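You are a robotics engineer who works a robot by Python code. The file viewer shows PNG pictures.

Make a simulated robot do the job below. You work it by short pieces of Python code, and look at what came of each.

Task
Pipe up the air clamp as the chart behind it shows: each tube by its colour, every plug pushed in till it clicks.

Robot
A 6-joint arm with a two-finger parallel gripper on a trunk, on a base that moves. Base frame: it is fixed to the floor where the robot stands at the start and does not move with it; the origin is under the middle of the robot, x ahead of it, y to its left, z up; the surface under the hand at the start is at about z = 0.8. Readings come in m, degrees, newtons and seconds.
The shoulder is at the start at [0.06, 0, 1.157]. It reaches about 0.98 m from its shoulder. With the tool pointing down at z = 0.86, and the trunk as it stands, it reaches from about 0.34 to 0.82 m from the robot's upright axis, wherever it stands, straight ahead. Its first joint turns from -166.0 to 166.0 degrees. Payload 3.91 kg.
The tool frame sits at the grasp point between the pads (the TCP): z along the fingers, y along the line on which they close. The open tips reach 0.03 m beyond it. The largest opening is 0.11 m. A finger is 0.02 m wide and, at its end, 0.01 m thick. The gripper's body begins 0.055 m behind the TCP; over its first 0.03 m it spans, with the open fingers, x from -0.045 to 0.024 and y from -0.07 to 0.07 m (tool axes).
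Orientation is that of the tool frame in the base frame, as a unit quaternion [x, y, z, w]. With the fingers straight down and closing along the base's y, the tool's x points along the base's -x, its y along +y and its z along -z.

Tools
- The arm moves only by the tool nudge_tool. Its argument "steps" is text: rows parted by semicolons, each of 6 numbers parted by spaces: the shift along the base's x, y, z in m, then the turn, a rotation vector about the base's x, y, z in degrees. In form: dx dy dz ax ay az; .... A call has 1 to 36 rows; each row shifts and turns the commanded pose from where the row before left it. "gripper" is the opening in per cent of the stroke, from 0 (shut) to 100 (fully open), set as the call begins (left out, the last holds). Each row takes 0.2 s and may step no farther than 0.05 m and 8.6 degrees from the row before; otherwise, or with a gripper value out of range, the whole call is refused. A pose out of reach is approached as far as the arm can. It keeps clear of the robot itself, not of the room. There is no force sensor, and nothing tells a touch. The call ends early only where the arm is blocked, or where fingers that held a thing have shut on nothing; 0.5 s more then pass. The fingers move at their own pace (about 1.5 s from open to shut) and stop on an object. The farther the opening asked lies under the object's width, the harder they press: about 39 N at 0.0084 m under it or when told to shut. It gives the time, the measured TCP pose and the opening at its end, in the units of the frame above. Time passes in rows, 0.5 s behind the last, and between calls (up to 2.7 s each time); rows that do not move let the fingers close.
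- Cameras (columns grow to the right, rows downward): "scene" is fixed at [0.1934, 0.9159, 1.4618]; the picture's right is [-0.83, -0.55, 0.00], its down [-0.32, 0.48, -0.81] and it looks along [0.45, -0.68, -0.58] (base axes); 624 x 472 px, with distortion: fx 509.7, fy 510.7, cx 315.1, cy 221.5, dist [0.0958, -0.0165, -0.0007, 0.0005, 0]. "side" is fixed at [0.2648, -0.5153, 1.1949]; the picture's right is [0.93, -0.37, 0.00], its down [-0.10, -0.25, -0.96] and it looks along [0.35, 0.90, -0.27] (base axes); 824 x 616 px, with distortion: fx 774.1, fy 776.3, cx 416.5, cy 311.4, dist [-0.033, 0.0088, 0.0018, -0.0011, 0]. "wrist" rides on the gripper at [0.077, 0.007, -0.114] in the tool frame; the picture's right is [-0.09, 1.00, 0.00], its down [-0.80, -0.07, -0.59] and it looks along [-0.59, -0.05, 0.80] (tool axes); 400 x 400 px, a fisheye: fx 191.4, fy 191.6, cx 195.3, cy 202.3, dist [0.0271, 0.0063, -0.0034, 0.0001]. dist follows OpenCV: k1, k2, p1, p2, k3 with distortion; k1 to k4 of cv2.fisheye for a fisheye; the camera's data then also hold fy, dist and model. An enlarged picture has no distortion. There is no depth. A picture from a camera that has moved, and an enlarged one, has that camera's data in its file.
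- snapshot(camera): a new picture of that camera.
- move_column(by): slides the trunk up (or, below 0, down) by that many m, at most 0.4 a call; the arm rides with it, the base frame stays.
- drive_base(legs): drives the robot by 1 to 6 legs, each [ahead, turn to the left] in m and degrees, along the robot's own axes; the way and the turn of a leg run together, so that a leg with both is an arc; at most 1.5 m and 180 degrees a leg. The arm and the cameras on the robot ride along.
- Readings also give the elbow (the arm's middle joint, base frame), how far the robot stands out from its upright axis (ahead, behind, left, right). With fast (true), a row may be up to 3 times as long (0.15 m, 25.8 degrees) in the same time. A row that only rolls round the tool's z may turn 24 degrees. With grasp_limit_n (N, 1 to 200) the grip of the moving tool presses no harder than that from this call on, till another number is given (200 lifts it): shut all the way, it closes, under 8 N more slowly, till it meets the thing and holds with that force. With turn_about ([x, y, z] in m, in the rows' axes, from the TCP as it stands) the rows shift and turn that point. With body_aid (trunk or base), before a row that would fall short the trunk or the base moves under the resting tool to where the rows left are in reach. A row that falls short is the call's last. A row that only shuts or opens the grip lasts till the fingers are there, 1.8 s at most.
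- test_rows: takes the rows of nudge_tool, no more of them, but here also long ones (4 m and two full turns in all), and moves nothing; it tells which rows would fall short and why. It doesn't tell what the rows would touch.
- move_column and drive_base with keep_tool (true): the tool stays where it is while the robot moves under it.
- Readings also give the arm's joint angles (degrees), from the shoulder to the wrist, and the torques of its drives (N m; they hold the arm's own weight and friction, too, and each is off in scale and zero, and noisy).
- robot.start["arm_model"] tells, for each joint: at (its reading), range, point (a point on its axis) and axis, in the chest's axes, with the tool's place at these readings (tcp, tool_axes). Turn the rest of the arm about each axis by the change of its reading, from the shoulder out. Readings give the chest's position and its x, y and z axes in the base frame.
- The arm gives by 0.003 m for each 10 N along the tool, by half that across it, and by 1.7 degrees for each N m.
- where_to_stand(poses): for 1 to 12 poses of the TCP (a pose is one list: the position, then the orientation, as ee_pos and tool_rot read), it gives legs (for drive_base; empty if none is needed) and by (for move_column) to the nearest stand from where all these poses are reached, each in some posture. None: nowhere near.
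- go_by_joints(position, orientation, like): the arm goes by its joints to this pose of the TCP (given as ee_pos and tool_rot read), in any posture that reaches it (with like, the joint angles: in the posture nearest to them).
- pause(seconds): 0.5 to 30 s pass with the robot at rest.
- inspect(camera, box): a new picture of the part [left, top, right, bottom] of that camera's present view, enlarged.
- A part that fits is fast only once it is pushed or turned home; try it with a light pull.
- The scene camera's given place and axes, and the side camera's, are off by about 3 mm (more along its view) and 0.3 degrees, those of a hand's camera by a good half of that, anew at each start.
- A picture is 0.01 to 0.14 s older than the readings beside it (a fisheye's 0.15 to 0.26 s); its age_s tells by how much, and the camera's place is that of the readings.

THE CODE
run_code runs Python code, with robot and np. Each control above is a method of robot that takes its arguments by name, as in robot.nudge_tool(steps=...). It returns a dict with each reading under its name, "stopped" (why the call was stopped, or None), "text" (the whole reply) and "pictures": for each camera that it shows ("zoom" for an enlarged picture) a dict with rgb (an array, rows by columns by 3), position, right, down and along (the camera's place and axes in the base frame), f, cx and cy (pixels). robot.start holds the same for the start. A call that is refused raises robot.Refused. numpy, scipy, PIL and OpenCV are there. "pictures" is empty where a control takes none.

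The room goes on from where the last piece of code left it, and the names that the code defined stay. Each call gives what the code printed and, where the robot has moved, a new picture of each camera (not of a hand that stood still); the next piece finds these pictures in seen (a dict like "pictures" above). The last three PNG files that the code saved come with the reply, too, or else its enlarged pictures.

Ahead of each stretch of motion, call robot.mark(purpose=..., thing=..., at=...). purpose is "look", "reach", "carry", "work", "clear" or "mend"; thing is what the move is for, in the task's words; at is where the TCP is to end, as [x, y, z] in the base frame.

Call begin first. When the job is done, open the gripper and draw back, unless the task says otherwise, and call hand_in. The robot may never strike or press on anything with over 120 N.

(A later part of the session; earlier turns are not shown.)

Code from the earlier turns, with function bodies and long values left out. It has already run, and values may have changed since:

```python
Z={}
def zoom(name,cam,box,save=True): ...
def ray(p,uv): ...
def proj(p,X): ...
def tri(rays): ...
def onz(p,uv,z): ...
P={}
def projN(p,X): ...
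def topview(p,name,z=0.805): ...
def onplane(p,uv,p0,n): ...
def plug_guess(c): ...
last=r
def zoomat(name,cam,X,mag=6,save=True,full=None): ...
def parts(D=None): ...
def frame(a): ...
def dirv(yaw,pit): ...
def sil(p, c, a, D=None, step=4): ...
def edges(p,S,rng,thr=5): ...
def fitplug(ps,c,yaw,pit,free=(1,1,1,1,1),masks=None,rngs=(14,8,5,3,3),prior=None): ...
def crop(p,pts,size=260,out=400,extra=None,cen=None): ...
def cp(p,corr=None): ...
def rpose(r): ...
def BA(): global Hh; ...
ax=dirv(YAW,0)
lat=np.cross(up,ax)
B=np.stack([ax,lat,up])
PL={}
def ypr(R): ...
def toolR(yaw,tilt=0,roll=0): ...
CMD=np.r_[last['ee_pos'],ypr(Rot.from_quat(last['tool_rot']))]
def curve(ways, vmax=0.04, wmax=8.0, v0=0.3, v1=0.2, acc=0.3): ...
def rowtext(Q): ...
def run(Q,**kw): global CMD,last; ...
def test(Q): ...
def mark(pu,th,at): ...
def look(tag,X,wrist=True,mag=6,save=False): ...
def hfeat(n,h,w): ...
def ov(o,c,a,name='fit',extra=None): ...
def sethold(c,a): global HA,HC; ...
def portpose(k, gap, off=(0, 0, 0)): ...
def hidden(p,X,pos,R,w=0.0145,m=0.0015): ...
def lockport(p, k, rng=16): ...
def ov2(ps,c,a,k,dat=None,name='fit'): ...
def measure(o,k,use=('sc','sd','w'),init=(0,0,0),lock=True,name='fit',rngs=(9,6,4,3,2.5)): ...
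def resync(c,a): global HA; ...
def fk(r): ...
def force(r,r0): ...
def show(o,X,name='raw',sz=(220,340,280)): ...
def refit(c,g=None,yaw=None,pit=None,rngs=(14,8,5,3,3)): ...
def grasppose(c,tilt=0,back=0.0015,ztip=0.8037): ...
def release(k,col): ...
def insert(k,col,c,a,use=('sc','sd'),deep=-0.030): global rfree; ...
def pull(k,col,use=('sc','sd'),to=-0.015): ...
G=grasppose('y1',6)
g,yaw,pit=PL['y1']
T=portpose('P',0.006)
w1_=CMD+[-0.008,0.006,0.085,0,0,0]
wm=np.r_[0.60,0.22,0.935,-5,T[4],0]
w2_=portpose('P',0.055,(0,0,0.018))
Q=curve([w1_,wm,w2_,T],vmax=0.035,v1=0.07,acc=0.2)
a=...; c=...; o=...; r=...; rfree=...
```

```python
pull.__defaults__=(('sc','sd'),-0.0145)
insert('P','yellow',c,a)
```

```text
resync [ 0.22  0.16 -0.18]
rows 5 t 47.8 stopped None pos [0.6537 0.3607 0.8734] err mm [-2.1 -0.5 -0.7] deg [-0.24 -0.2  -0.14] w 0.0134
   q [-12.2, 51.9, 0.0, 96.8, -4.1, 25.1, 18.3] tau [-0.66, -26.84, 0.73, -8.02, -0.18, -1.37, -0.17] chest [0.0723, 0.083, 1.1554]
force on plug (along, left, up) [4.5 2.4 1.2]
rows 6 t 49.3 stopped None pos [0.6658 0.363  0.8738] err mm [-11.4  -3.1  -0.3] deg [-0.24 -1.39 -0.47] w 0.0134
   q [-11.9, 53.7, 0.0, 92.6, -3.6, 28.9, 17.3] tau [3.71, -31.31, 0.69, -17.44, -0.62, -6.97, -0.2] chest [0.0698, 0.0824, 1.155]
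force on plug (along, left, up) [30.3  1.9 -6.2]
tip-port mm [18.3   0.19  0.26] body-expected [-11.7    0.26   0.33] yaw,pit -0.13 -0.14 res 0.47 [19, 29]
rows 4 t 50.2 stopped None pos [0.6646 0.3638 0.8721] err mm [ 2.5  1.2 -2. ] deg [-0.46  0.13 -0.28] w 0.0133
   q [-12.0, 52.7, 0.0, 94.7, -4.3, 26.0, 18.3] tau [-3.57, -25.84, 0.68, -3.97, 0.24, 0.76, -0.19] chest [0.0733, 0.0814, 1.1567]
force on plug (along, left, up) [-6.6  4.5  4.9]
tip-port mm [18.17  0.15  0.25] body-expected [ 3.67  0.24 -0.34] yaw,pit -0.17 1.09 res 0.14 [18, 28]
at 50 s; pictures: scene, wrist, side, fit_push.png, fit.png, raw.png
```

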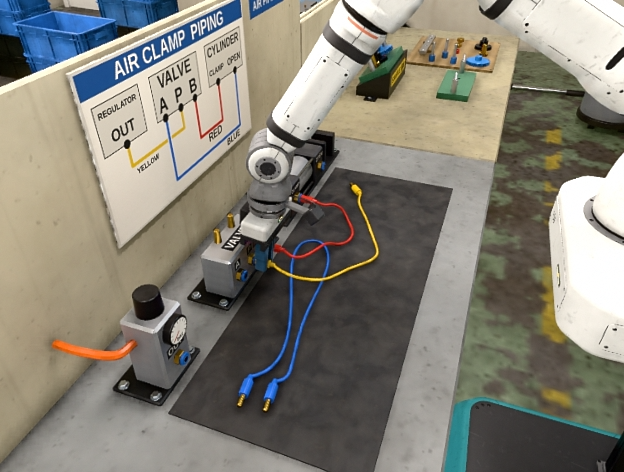

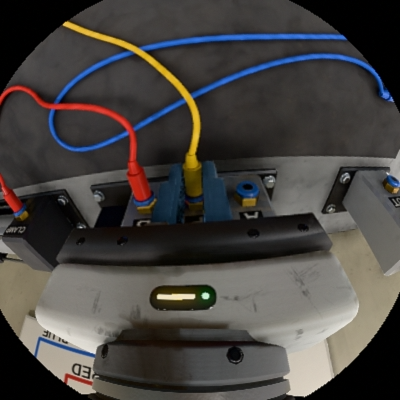

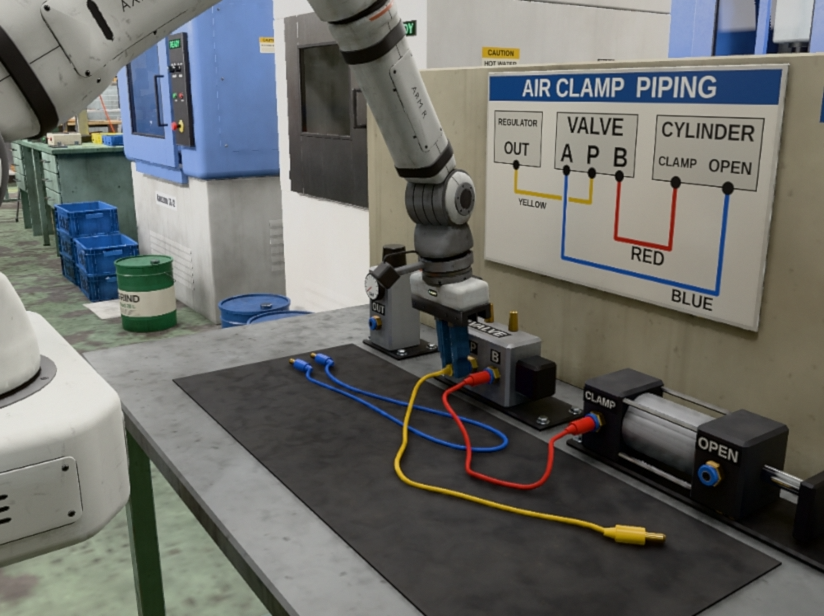

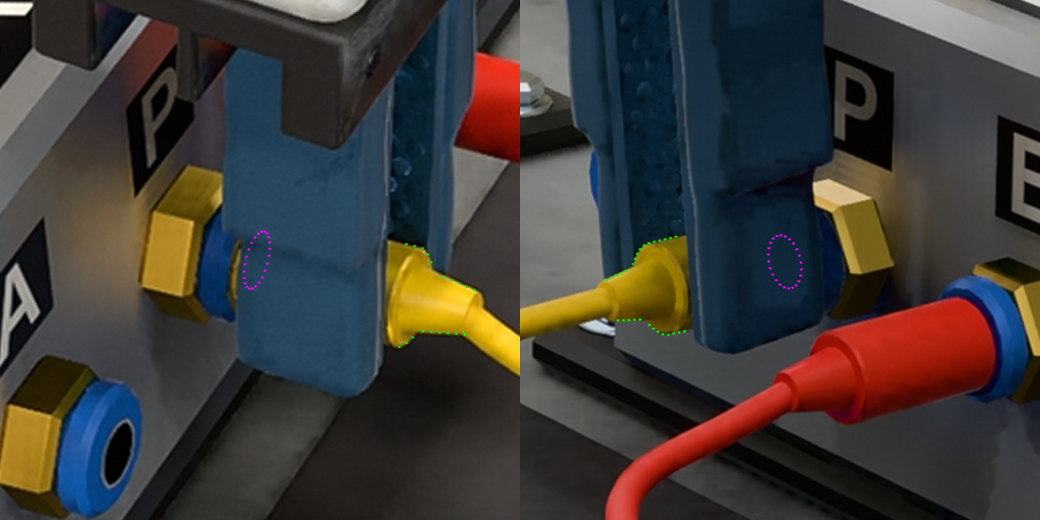

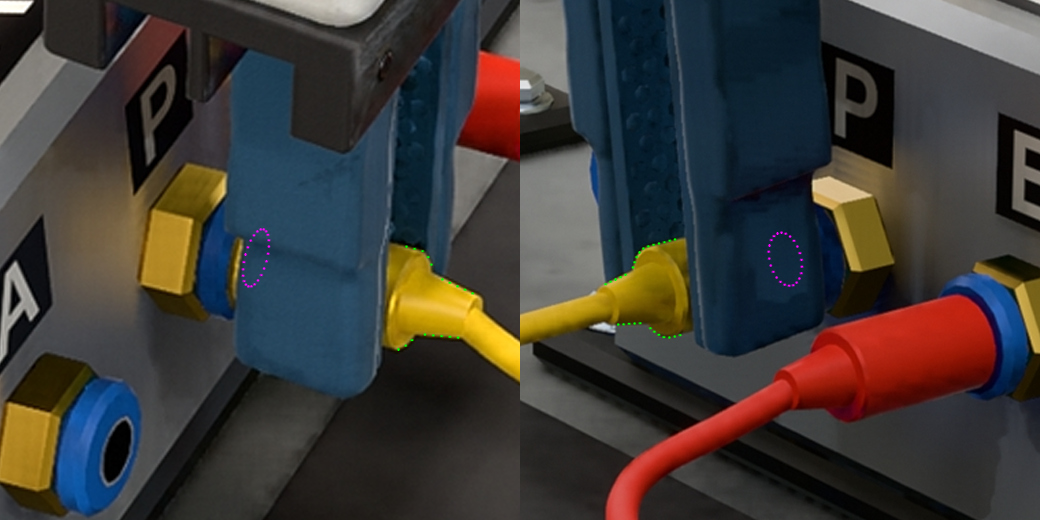

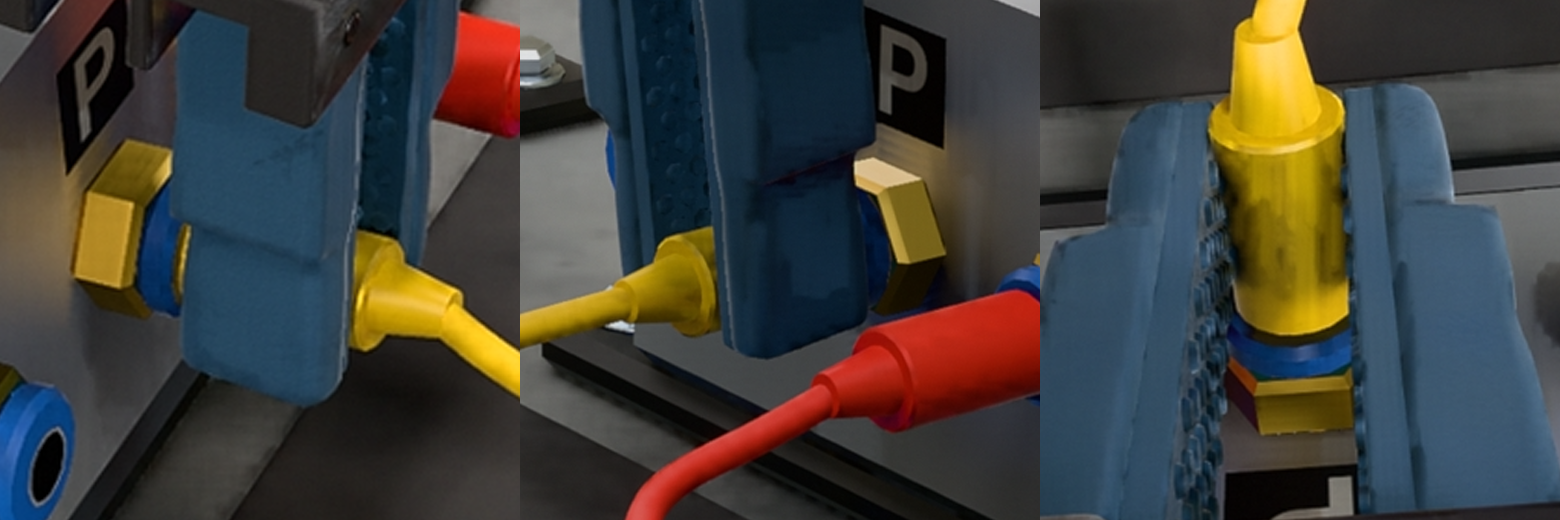

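```python
refit('b1')
release('P','yellow')
G=grasppose('b1',0);print(G)
mark('reach','blue tube, first plug',G)
w1_=CMD+np.r_[-0.012*ax+[0,0,0.055],0,0,0];wm=np.r_[0.575,0.45,0.925,62,3,0];w2_=G+[0,0,0.07,0,0,0]
Q=curve([w1_,wm,w2_,G],vmax=0.03,v1=0.1,acc=0.22);print(Q)
if last['grip_width']>0.027 and 'every row' in test(Q):
    r=run(Q)
    g,yaw,pit=PL['b1'];o=look('g2',g);ov(o,g,dirv(yaw,pit))
    show(look('chk',P['P'],wrist=False),P['P']-0.008*ax)
```

```text
b1 [0.5428 0.5715 0.8096] [110.62  -0.3    0.41] moved [0.1 0.  0.2]
rows 1 t 51.0 stopped None pos [0.6653 0.3651 0.8744] err mm [-0.2  1.7  0.3] deg [ 0.11  0.25 -0.21] w 0.0322
   q [-12.1, 52.8, 0.0, 94.4, -4.1, 26.2, 17.7] tau [0.49, -25.46, 0.67, -5.27, -0.01, -0.25, -0.2] chest [0.0721, 0.084, 1.1558]
[  0.5433   0.5701   0.8337 110.6217   0.       0.    ]
[[  0.6635   0.3633   0.8823  13.0474   6.6367   0.    ]
 [  0.6588   0.3646   0.896   14.1481   6.555    0.    ]
 [  0.6488   0.3711   0.9128  18.1566   6.2572   0.    ]
 [  0.6349   0.3835   0.9235  25.321    5.7249   0.    ]
 [  0.622    0.3969   0.9269  32.7839   5.1705   0.    ]
 [  0.61     0.4105   0.9268  40.2469   4.617    0.    ]
 [  0.599    0.4247   0.9258  47.7107   4.075    0.    ]
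 [  0.589    0.4397   0.9244  55.1755   3.547    0.    ]
 [  0.5801   0.4554   0.9227  62.6414   3.0333   0.    ]
 [  0.5723   0.4718   0.9205  70.1082   2.5339   0.    ]
 [  0.5656   0.489    0.9179  77.5759   2.0489   0.    ]
 [  0.56     0.5069   0.9149  85.0446   1.5783   0.    ]
 [  0.5551   0.5254   0.9103  92.5138   1.1173   0.    ]
 [  0.5502   0.5438   0.9003  99.9831   0.6564   0.    ]
 [  0.5459   0.5604   0.8804 106.6888   0.2427   0.    ]
 [  0.544    0.5675   0.8604 109.5528   0.066    0.    ]
 [  0.5434   0.5697   0.8455 110.4362   0.0114   0.    ]
 [  0.5433   0.5701   0.8365 110.6117   0.0006   0.    ]
 [  0.5433   0.5701   0.8337 110.6217   0.       0.    ]]
test: every row is in reach
rows 19 t 55.2 stopped None pos [0.5423 0.571  0.8328] err mm [-1.   0.9 -0.9] deg [-0.26  0.03  0.16] w 0.0322
   q [-33.9, 62.4, 0.0, 79.9, 0.2, 37.9, -61.5] tau [0.0, -28.24, 0.74, -5.78, -0.08, -0.1, -0.13] chest [0.0722, 0.084, 1.1558]
at 55 s; pictures: scene, wrist, side, fit_b1.png, fit.png, raw.png
```

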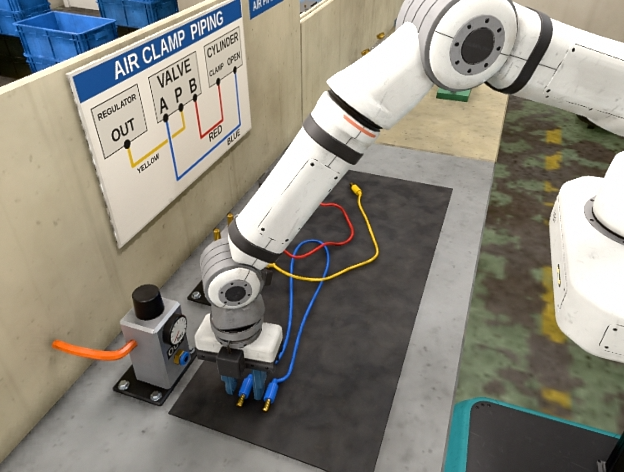

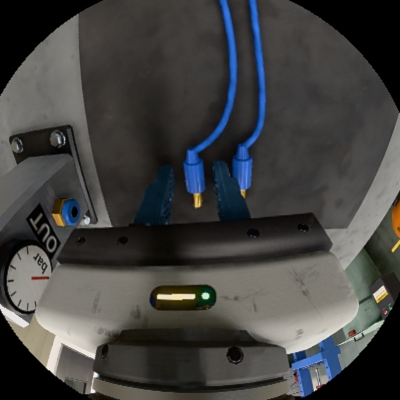

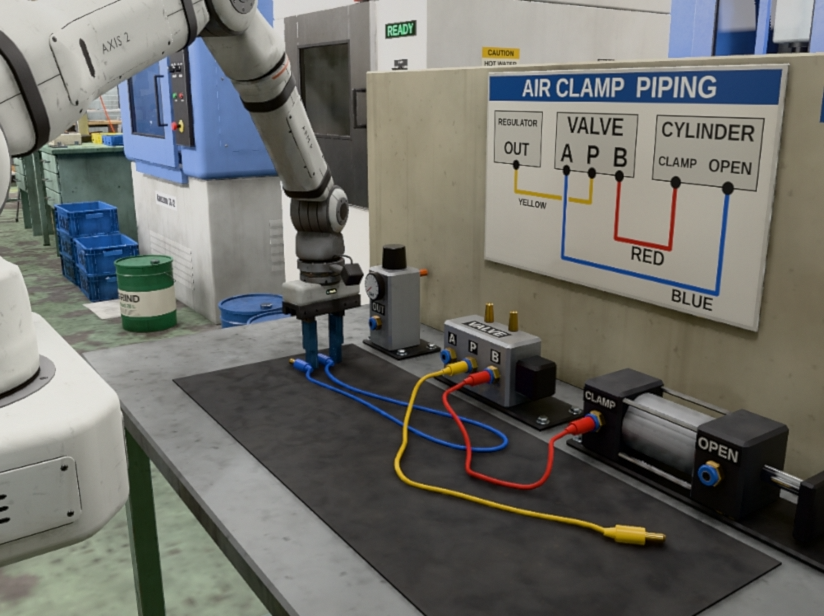

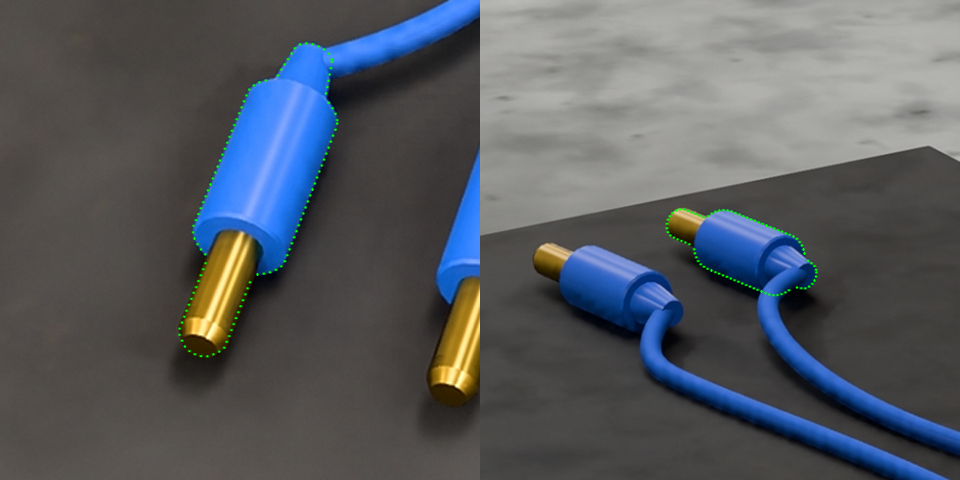

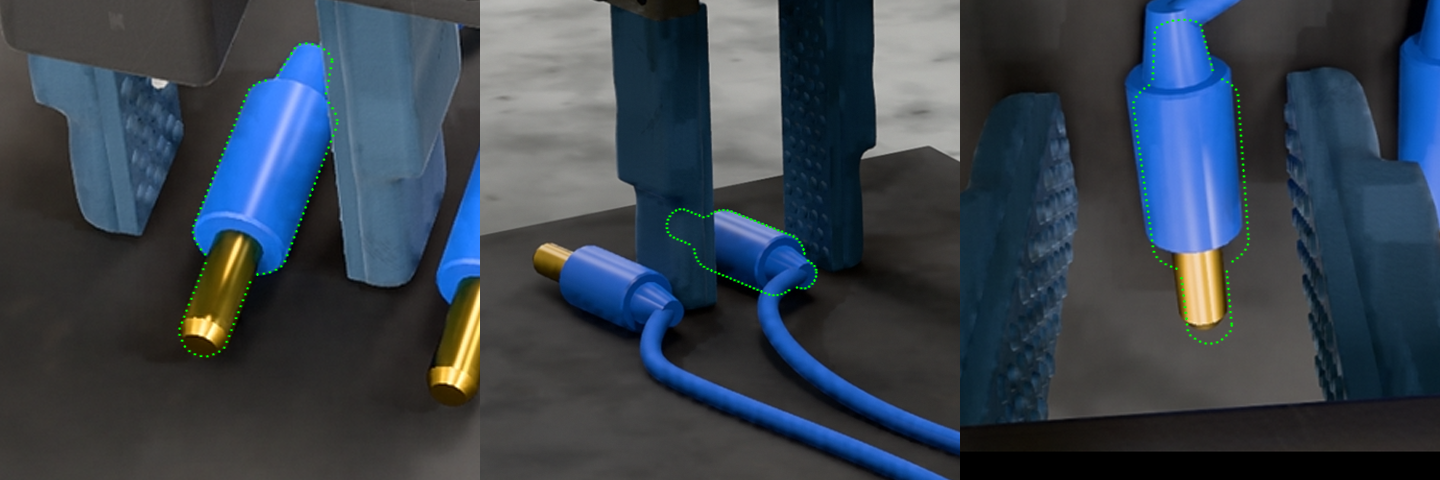

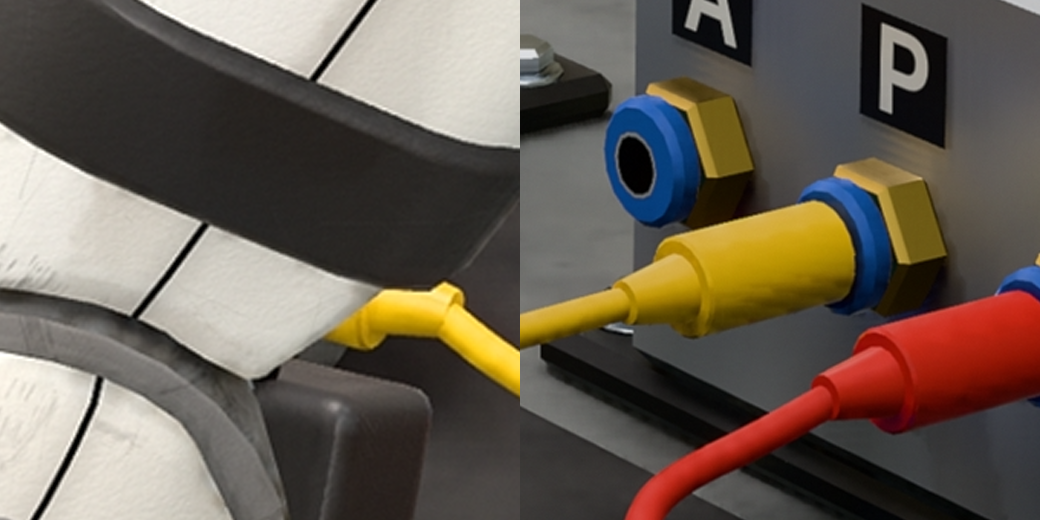

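```python
def padpts(pos,R,w):
    L=[]
    for s in(1,-1):
        for x in(-.01,.01):L+=[[x,s*w/2,z] for z in np.arange(0.006,0.0301,0.002)]
        L+=[[x,s*w/2,.03] for x in np.arange(-.01,.0101,0.002)]
    return pos+R.apply(np.array(L))
o=look('g2',g);ov(o,g,dirv(yaw,pit),extra=padpts(CMD[:3],toolR(*CMD[3:]),0.0322))
```

```text
at 55 s; pictures: fit.png
```

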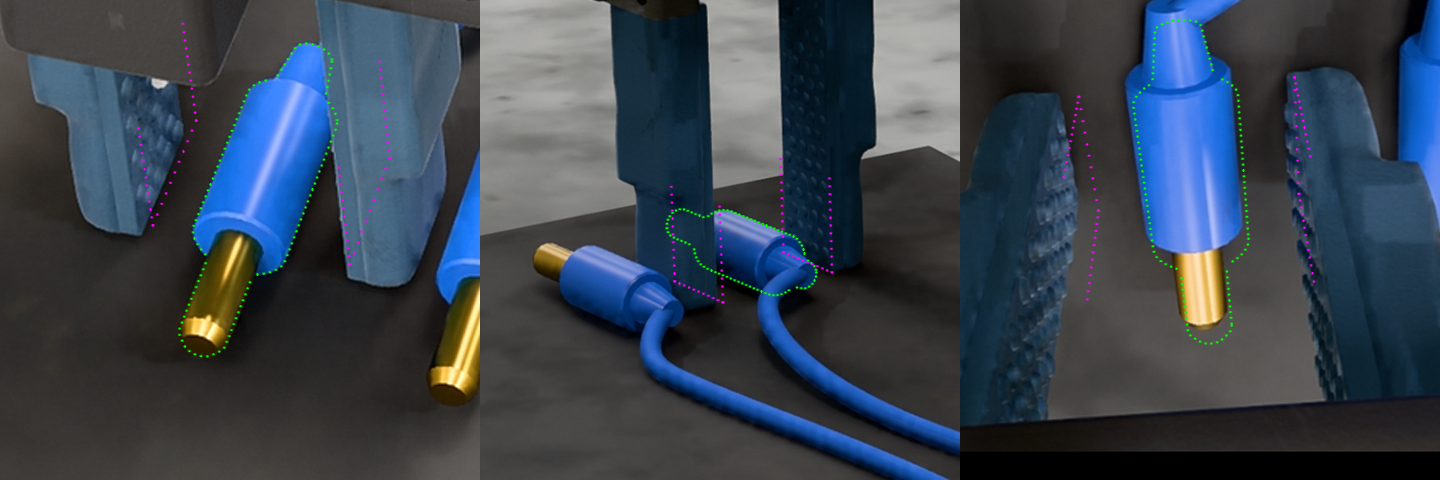

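```python
g,yaw,pit=PL['b1']
CMD[:3]+=0.0018*dirv(yaw,0)
r=run(np.array([G,G]),gripper=0)
o=look('g2',g);ov(o,g,dirv(yaw,pit),name='grip')
sethold(g,dirv(yaw,pit))
CMD[:3]-=0.001*dirv(yaw,0)
T=portpose('A',0.006)
mark('carry','blue tube plug to valve port A',T)
w1_=CMD+[0,-0.005,0.075,0,0,0]
wm=np.r_[0.555,0.45,0.92,55,0,0]
w2_=portpose('A',0.05,(0,0.003,0.015));w2_[3]+=3
Q=curve([w1_,wm,w2_,T],vmax=0.03,v1=0.07,acc=0.2);print(Q)
if 0.011<r['grip_width']<0.016 and 'every row' in test(Q):
    r=run(Q);rfree=r
    o=look('s1',P['A']-0.02*ax);c,a=measure(o,'A',('sc','sd'));c,a=measure(o,'A')
```

```text
rows 2 t 55.8 stopped None pos [0.5438 0.5701 0.8322] err mm [ 0.5 -0.  -1.5] deg [-0.1   0.03  0.16] w 0.0133
   q [-33.7, 62.4, 0.0, 80.0, 0.2, 37.8, -62.0] tau [0.46, -27.4, 0.65, -5.46, -0.15, 0.03, -0.14] chest [0.0722, 0.084, 1.1558]
in hand [-1.5     0.     24.1279] [-1.      0.      0.0053]
[[  0.5437   0.5684   0.8421 110.5289   0.       0.    ]
 [  0.5438   0.5662   0.856  109.901    0.       0.    ]
 [  0.5442   0.5605   0.8749 107.7204   0.       0.    ]
 [  0.5454   0.5474   0.8958 101.9695   0.       0.    ]
 [  0.5469   0.5313   0.9078  94.4486   0.       0.    ]
 [  0.5485   0.5156   0.9131  86.9278   0.       0.    ]
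 [  0.5501   0.5002   0.915   79.4069   0.0006   0.    ]
 [  0.5521   0.4852   0.9158  71.8861   0.0062   0.    ]
 [  0.5548   0.4709   0.9157  64.3653   0.0185   0.    ]
 [  0.5582   0.4572   0.9146  56.8444   0.0386   0.    ]
 [  0.5624   0.4443   0.9123  49.3236   0.0676   0.    ]
 [  0.5676   0.4324   0.9086  41.8029   0.1075   0.    ]
 [  0.574    0.4217   0.9032  34.2822   0.1604   0.    ]
 [  0.5834   0.412    0.8964  26.7616   0.2172   0.    ]
 [  0.5967   0.4051   0.8889  20.2186   0.2637   0.    ]
 [  0.6131   0.4021   0.8814  15.6571   0.2921   0.    ]
 [  0.6254   0.4023   0.8766  13.725    0.301    0.    ]
 [  0.6325   0.4031   0.874   13.0356   0.3027   0.    ]
 [  0.6344   0.4034   0.8734  12.9      0.3028   0.    ]]
test: every row is in reach
rows 19 t 59.9 stopped None pos [0.6322 0.4043 0.8718] err mm [-2.2  0.9 -1.6] deg [-0.04 -0.08 -0.03] w 0.0132
   q [-16.3, 53.9, 0.0, 91.4, -0.1, 34.4, 18.5] tau [-0.04, -25.21, 0.74, -5.87, -0.04, -0.08, -0.2] chest [0.0722, 0.0838, 1.1558]
tip-port mm [-6.89  1.14  0.62] body-expected [-0.89  0.93  0.49] yaw,pit 0.38 0.25 res 0.39 [35, 49]
wrist lock (np.float64(-10.1), np.float64(2.5), np.float64(0.49))
tip-port mm [-7.2   1.22  0.48] body-expected [-1.2   0.86  0.46] yaw,pit 0.67 0.05 res 0.47 [34, 47, 47]
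at 60 s; pictures: scene, wrist, side, grip.png, fit.png
```

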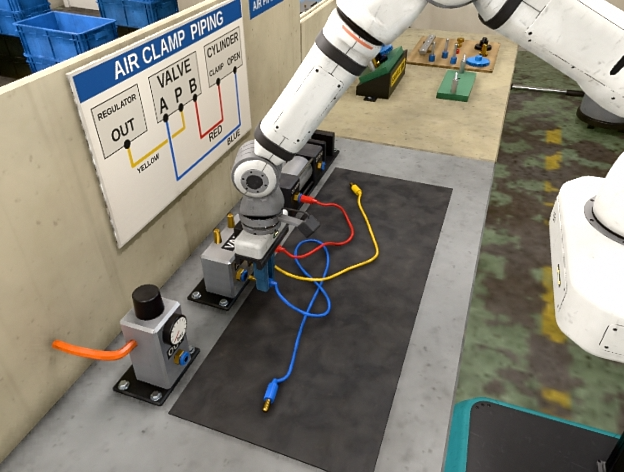

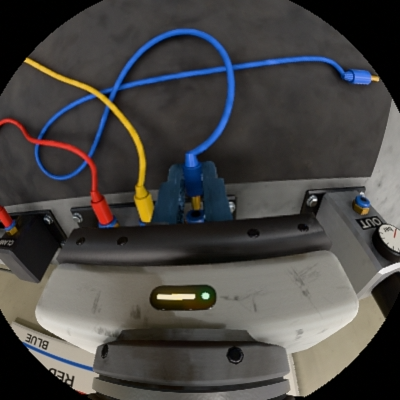

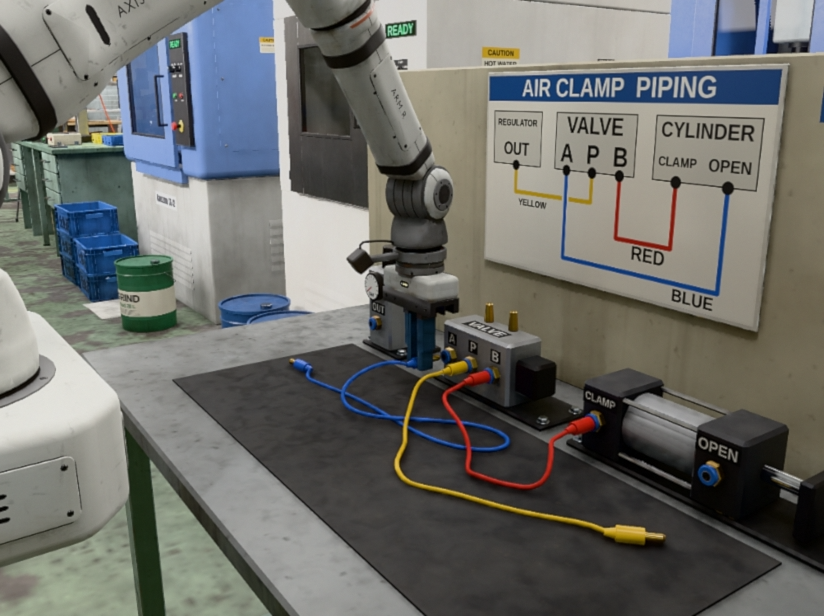

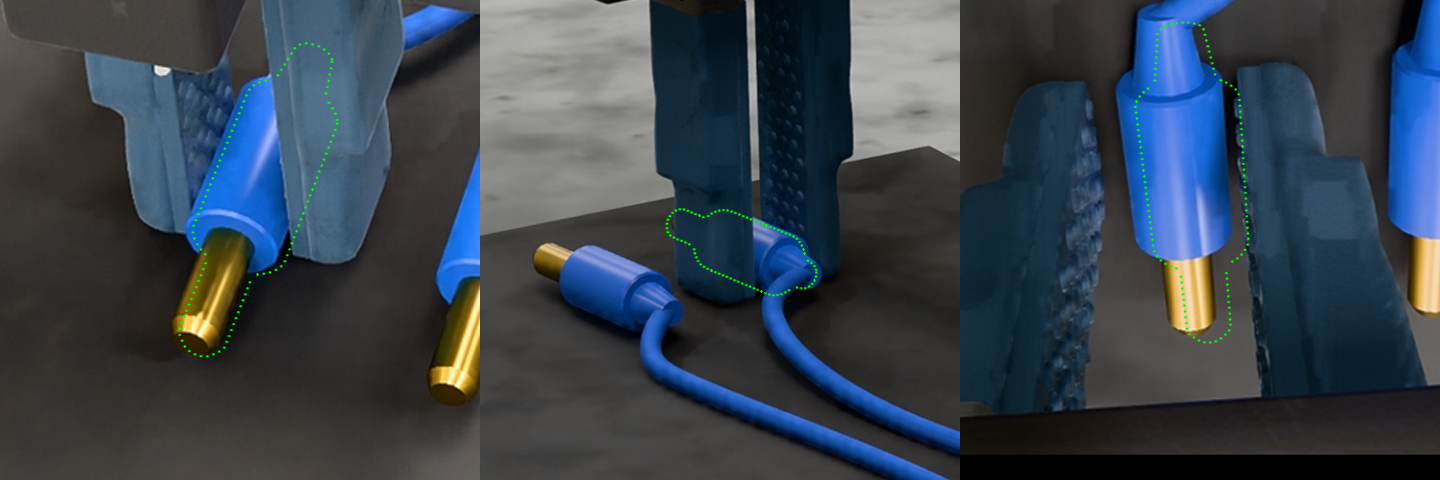

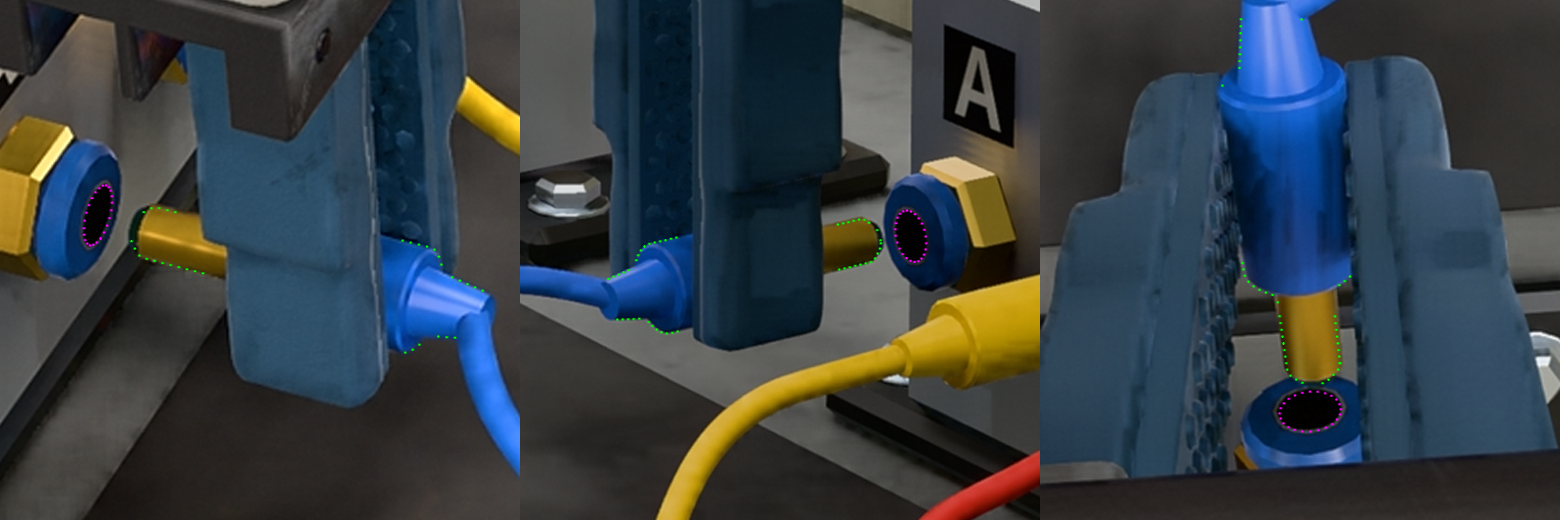

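```python
insert('A','blue',c-0.0003*lat-0.001*ax,a)
```

```text
resync [-1.1   0.92  0.48]
rows 5 t 61.4 stopped None pos [0.6483 0.406  0.8723] err mm [ 0.3 -0.5 -1.1] deg [ 0.07 -0.43 -0.1 ] w 0.0132
   q [-15.7, 55.5, 0.0, 87.8, 0.0, 36.8, 17.6] tau [1.21, -27.62, 0.67, -7.39, -0.33, -0.83, -0.14] chest [0.0721, 0.0839, 1.1558]
force on plug (along, left, up) [ 3.3 -1.1  1.8]
rows 6 t 62.9 stopped None pos [0.659  0.4087 0.8725] err mm [-10.5  -2.7  -0.9] deg [ 0.07 -1.69 -0.07] w 0.0132
   q [-15.2, 57.5, 0.0, 83.4, 0.5, 40.7, 16.8] tau [8.83, -32.65, 0.61, -17.34, -1.35, -7.14, -0.17] chest [0.0696, 0.082, 1.1564]
force on plug (along, left, up) [32.3 -3.3 -5.6]
tip-port mm [18.37  0.01  0.07] body-expected [-11.63  -0.04   0.3 ] yaw,pit 0.08 -0.41 res 0.05 [18, 28]
rows 4 t 63.9 stopped None pos [0.6576 0.4086 0.8725] err mm [ 3.2  0.6 -0.9] deg [-0.04  0.04 -0.04] w 0.0132
   q [-15.5, 56.2, 0.0, 86.1, -0.2, 37.3, 17.6] tau [-1.6, -26.42, 0.75, -3.58, 0.19, 1.51, -0.21] chest [0.0736, 0.0835, 1.1562]
force on plug (along, left, up) [-7.9 -0.   5.5]
tip-port mm [18.22 -0.06  0.2 ] body-expected [ 3.73 -0.01 -0.56] yaw,pit -0.09 1.41 res 0.04 [18, 28]
at 64 s; pictures: scene, wrist, side, fit_push.png, fit.png, raw.png
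```

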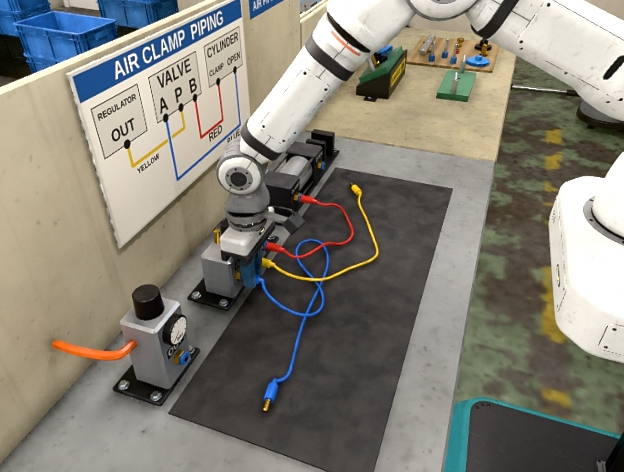

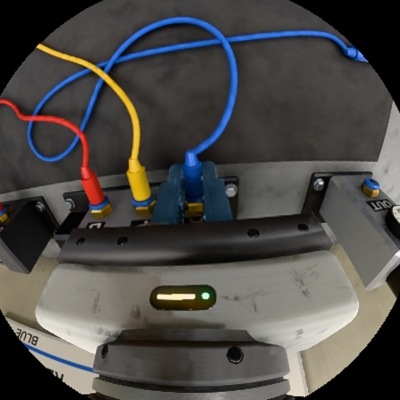

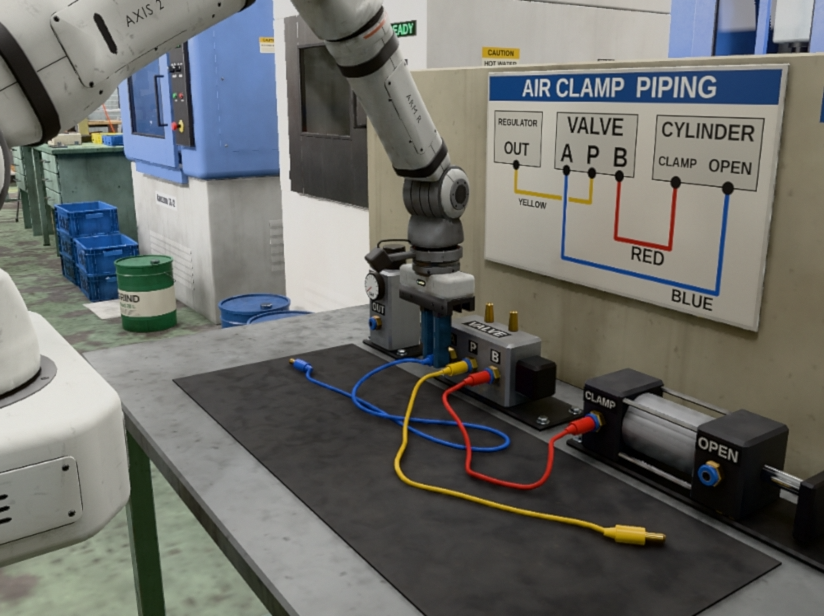

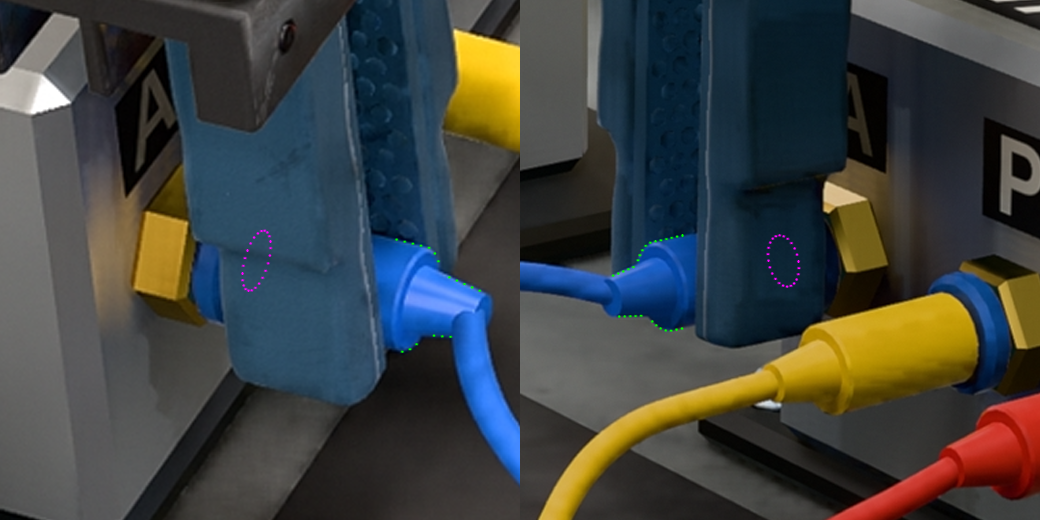

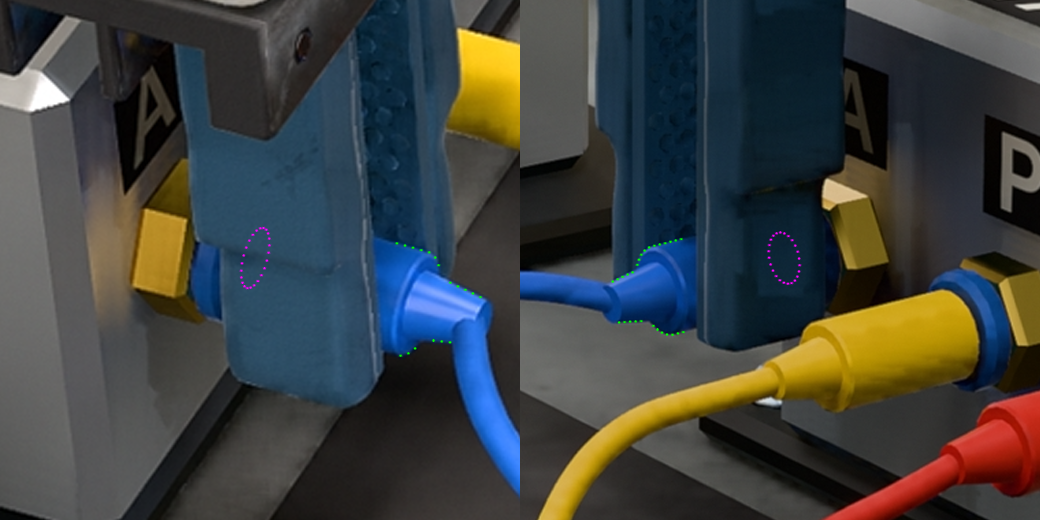

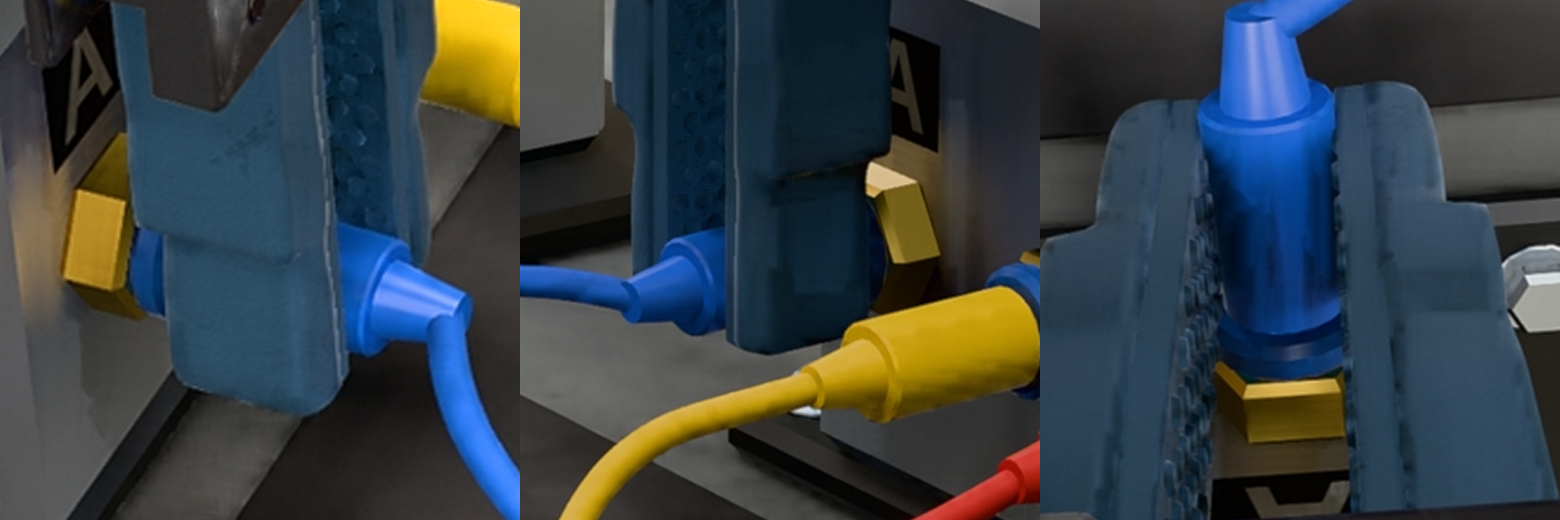

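```python
refit('y2')
p=cp(Z['sd_reg'])
print('gauge top',B@(onplane(p,(212,12),P['gauge'],ax)-P['OUT']))
X,e=tri([ray(cp(Z['sc_reg']),(238,98)),ray(p,(203,0))]);print('rough',B@(X-P['OUT']),e)
print('body top',B@(onplane(p,(315,35),P['OUT']+0.0155*ax,ax)-P['OUT']),B@(onplane(cp(Z['sc_reg']),(257,92),P['OUT']+0.0155*ax,ax)-P['OUT']))
keep=CMD.copy(),HC.copy(),HA.copy()
for tilt in [10,14,18,22,26]:
    G=grasppose('y2',tilt,back=0.001,ztip=0.8032);CMD=G.copy();sethold(PL['y2'][0],dirv(*PL['y2'][1:]))
    T=portpose('OUT',-0.019);R=toolR(T[3],T[4]-1.7)
    print(tilt,'obstacles in tool frame',[np.round(R.inv().apply(P['OUT']+np.array(q)@B-T[:3])*1000)[[0,2]].tolist() for q in [(0.001,0,0.083),(0.016,0,0.083),(0.016,0,0.092),(0.03,0,0.135)]])
    T=portpose('OUT',0.006);R=toolR(*T[3:]);X=np.array([P['OUT']-s*ax for s in [0,0.006,0.012,0.02,0.05,0.06]])
    print('    hidden',hidden(cp(Z['sc_reg']),X,T[:3],R),hidden(cp(Z['sd_reg']),X,T[:3],R))
CMD,HC,HA=keep
```

```text
y2 [ 0.6788 -0.0036  0.8096] [-33.58   0.     0.44] moved [ 0.2 -0.   0.1]
gauge top [0.0021 0.0019 0.0829]
rough [0.0177 0.0312 0.0794] [np.float64(0.000981936552158221), np.float64(0.0009819365521579768)]
body top [ 0.0155 -0.0269  0.0805] [0.0155 0.027  0.0794]
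in hand [-0.9848  0.     25.244 ] [-0.9848  0.      0.1736]
10 obstacles in tool frame [[-27.0, -55.0], [-41.0, -53.0], [-43.0, -62.0], [-63.0, -102.0]]
    hidden [ True  True  True  True False False] [False False False  True False False]
in hand [-0.9703  0.     25.8719] [-0.9703  0.      0.2419]
14 obstacles in tool frame [[-32.0, -52.0], [-47.0, -49.0], [-49.0, -58.0], [-72.0, -97.0]]
    hidden [ True  True  True  True False False] [False False False  True False False]
in hand [-0.9511  0.     26.4855] [-0.9511  0.      0.309 ]
18 obstacles in tool frame [[-38.0, -50.0], [-52.0, -45.0], [-54.0, -54.0], [-80.0, -91.0]]
    hidden [ True  True  True  True  True False] [False False False  True False False]
in hand [-0.9272  0.     27.0893] [-0.9272  0.      0.3746]
22 obstacles in tool frame [[-43.0, -46.0], [-57.0, -41.0], [-60.0, -50.0], [-88.0, -85.0]]
    hidden [ True  True  True  True  True  True] [False False False  True False False]
in hand [-0.8988  0.     27.6878] [-0.8988  0.      0.4383]
26 obstacles in tool frame [[-48.0, -43.0], [-61.0, -36.0], [-65.0, -45.0], [-96.0, -78.0]]
    hidden [False  True  True  True  True  True] [False False False  True False False]
at 64 s; pictures: fit_y2.png
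```

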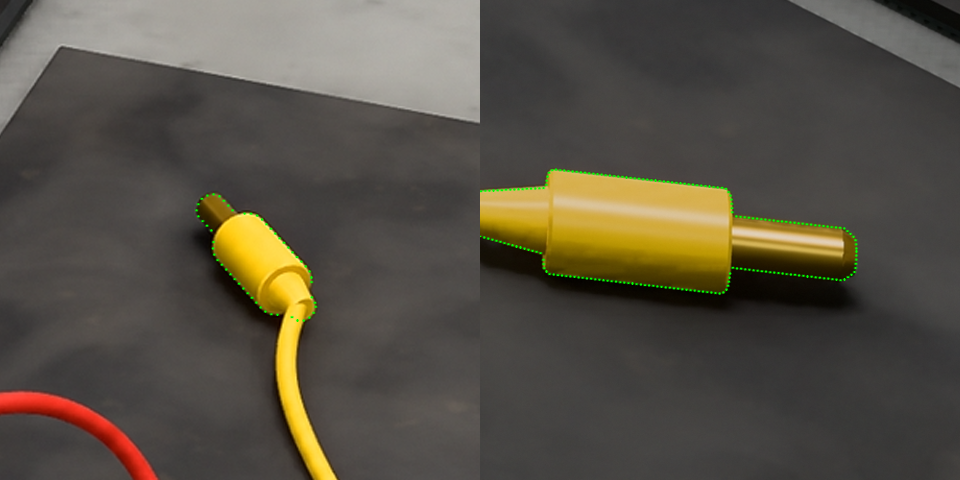

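```python
release('A','blue')
CMD[:3]+=0.0005*ax-[0,0,0.0005]
G=grasppose('y2',20,back=0.001,ztip=0.8034);print(G)
mark('reach','yellow tube, second plug',G)
w1_=CMD+np.r_[-0.012*ax+[0,0,0.065],0,0,0];wm=np.r_[0.63,0.2,0.945,-12,11,0];w2_=G+np.r_[-0.02*dirv(G[3],0)+[0,0,0.085],0,0,0]
Q=curve([w1_,wm,w2_,G],vmax=0.038,v0=0.25,v1=0.06,acc=0.2);print(Q)
if last['grip_width']>0.027 and 'every row' in test(Q):
    r=run(Q)
    g,yaw,pit=PL['y2'];o=look('g2',g);ov(o,g,dirv(yaw,pit),extra=padpts(CMD[:3],toolR(*CMD[3:]),0.0322))
    show(look('chk',P['A'],wrist=False),P['A']-0.008*ax)
```

```text
rows 1 t 64.8 stopped None pos [0.6586 0.4084 0.8721] err mm [ 0.8 -0.3 -1.3] deg [-0.04  0.04 -0.04] w 0.0316
   q [-15.5, 56.4, 0.0, 85.6, -0.1, 37.6, 17.6] tau [0.23, -26.32, 0.71, -6.28, -0.06, 0.09, -0.18] chest [0.0722, 0.083, 1.1562]
[  0.6703   0.002    0.8347 -33.5794  20.       0.    ]
[[  0.6566   0.4079   0.8819  12.8358   0.3303   0.    ]
 [  0.6535   0.4033   0.8975  12.3506   0.5388   0.    ]
 [  0.6491   0.3893   0.9163  10.7548   1.2243   0.    ]
 [  0.6444   0.3626   0.9316   7.5962   2.5813   0.    ]
 [  0.6404   0.3269   0.9397   3.3217   4.4177   0.    ]
 [  0.6373   0.2902   0.9418  -1.101    6.3172   0.    ]
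 [  0.6354   0.2534   0.9422  -5.5217   8.2088   0.    ]
 [  0.6349   0.2165   0.9415  -9.913   10.0786   0.    ]
 [  0.6357   0.1797   0.9397 -14.2631  11.9208   0.    ]
 [  0.638    0.143    0.9366 -18.5587  13.7296   0.    ]
 [  0.6418   0.1066   0.9323 -22.7854  15.4982   0.    ]
 [  0.647    0.0711   0.9239 -26.8239  17.1825   0.    ]
 [  0.6534   0.0394   0.9065 -30.2853  18.6262   0.    ]
 [  0.6597   0.0187   0.8835 -32.3672  19.4944   0.    ]
 [  0.6647   0.0084   0.8621 -33.2517  19.8633   0.    ]
 [  0.6681   0.004    0.8461 -33.5277  19.9784   0.    ]
 [  0.6699   0.0023   0.8368 -33.5776  19.9993   0.    ]
 [  0.6703   0.002    0.8347 -33.5794  20.       0.    ]]
test: every row is in reach
rows 18 t 68.8 stopped None pos [0.67   0.0029 0.8337] err mm [-0.3  0.9 -1. ] deg [ 0.04 -0.06  0.11] w 0.0316
   q [21.8, 52.5, 0.0, 110.4, -96.0, 8.9, 121.3] tau [1.4, -23.42, 0.61, -4.19, -0.02, 0.23, -0.2] chest [0.0718, 0.083, 1.1562]
at 69 s; pictures: scene, wrist, side, fit.png, raw.png
```

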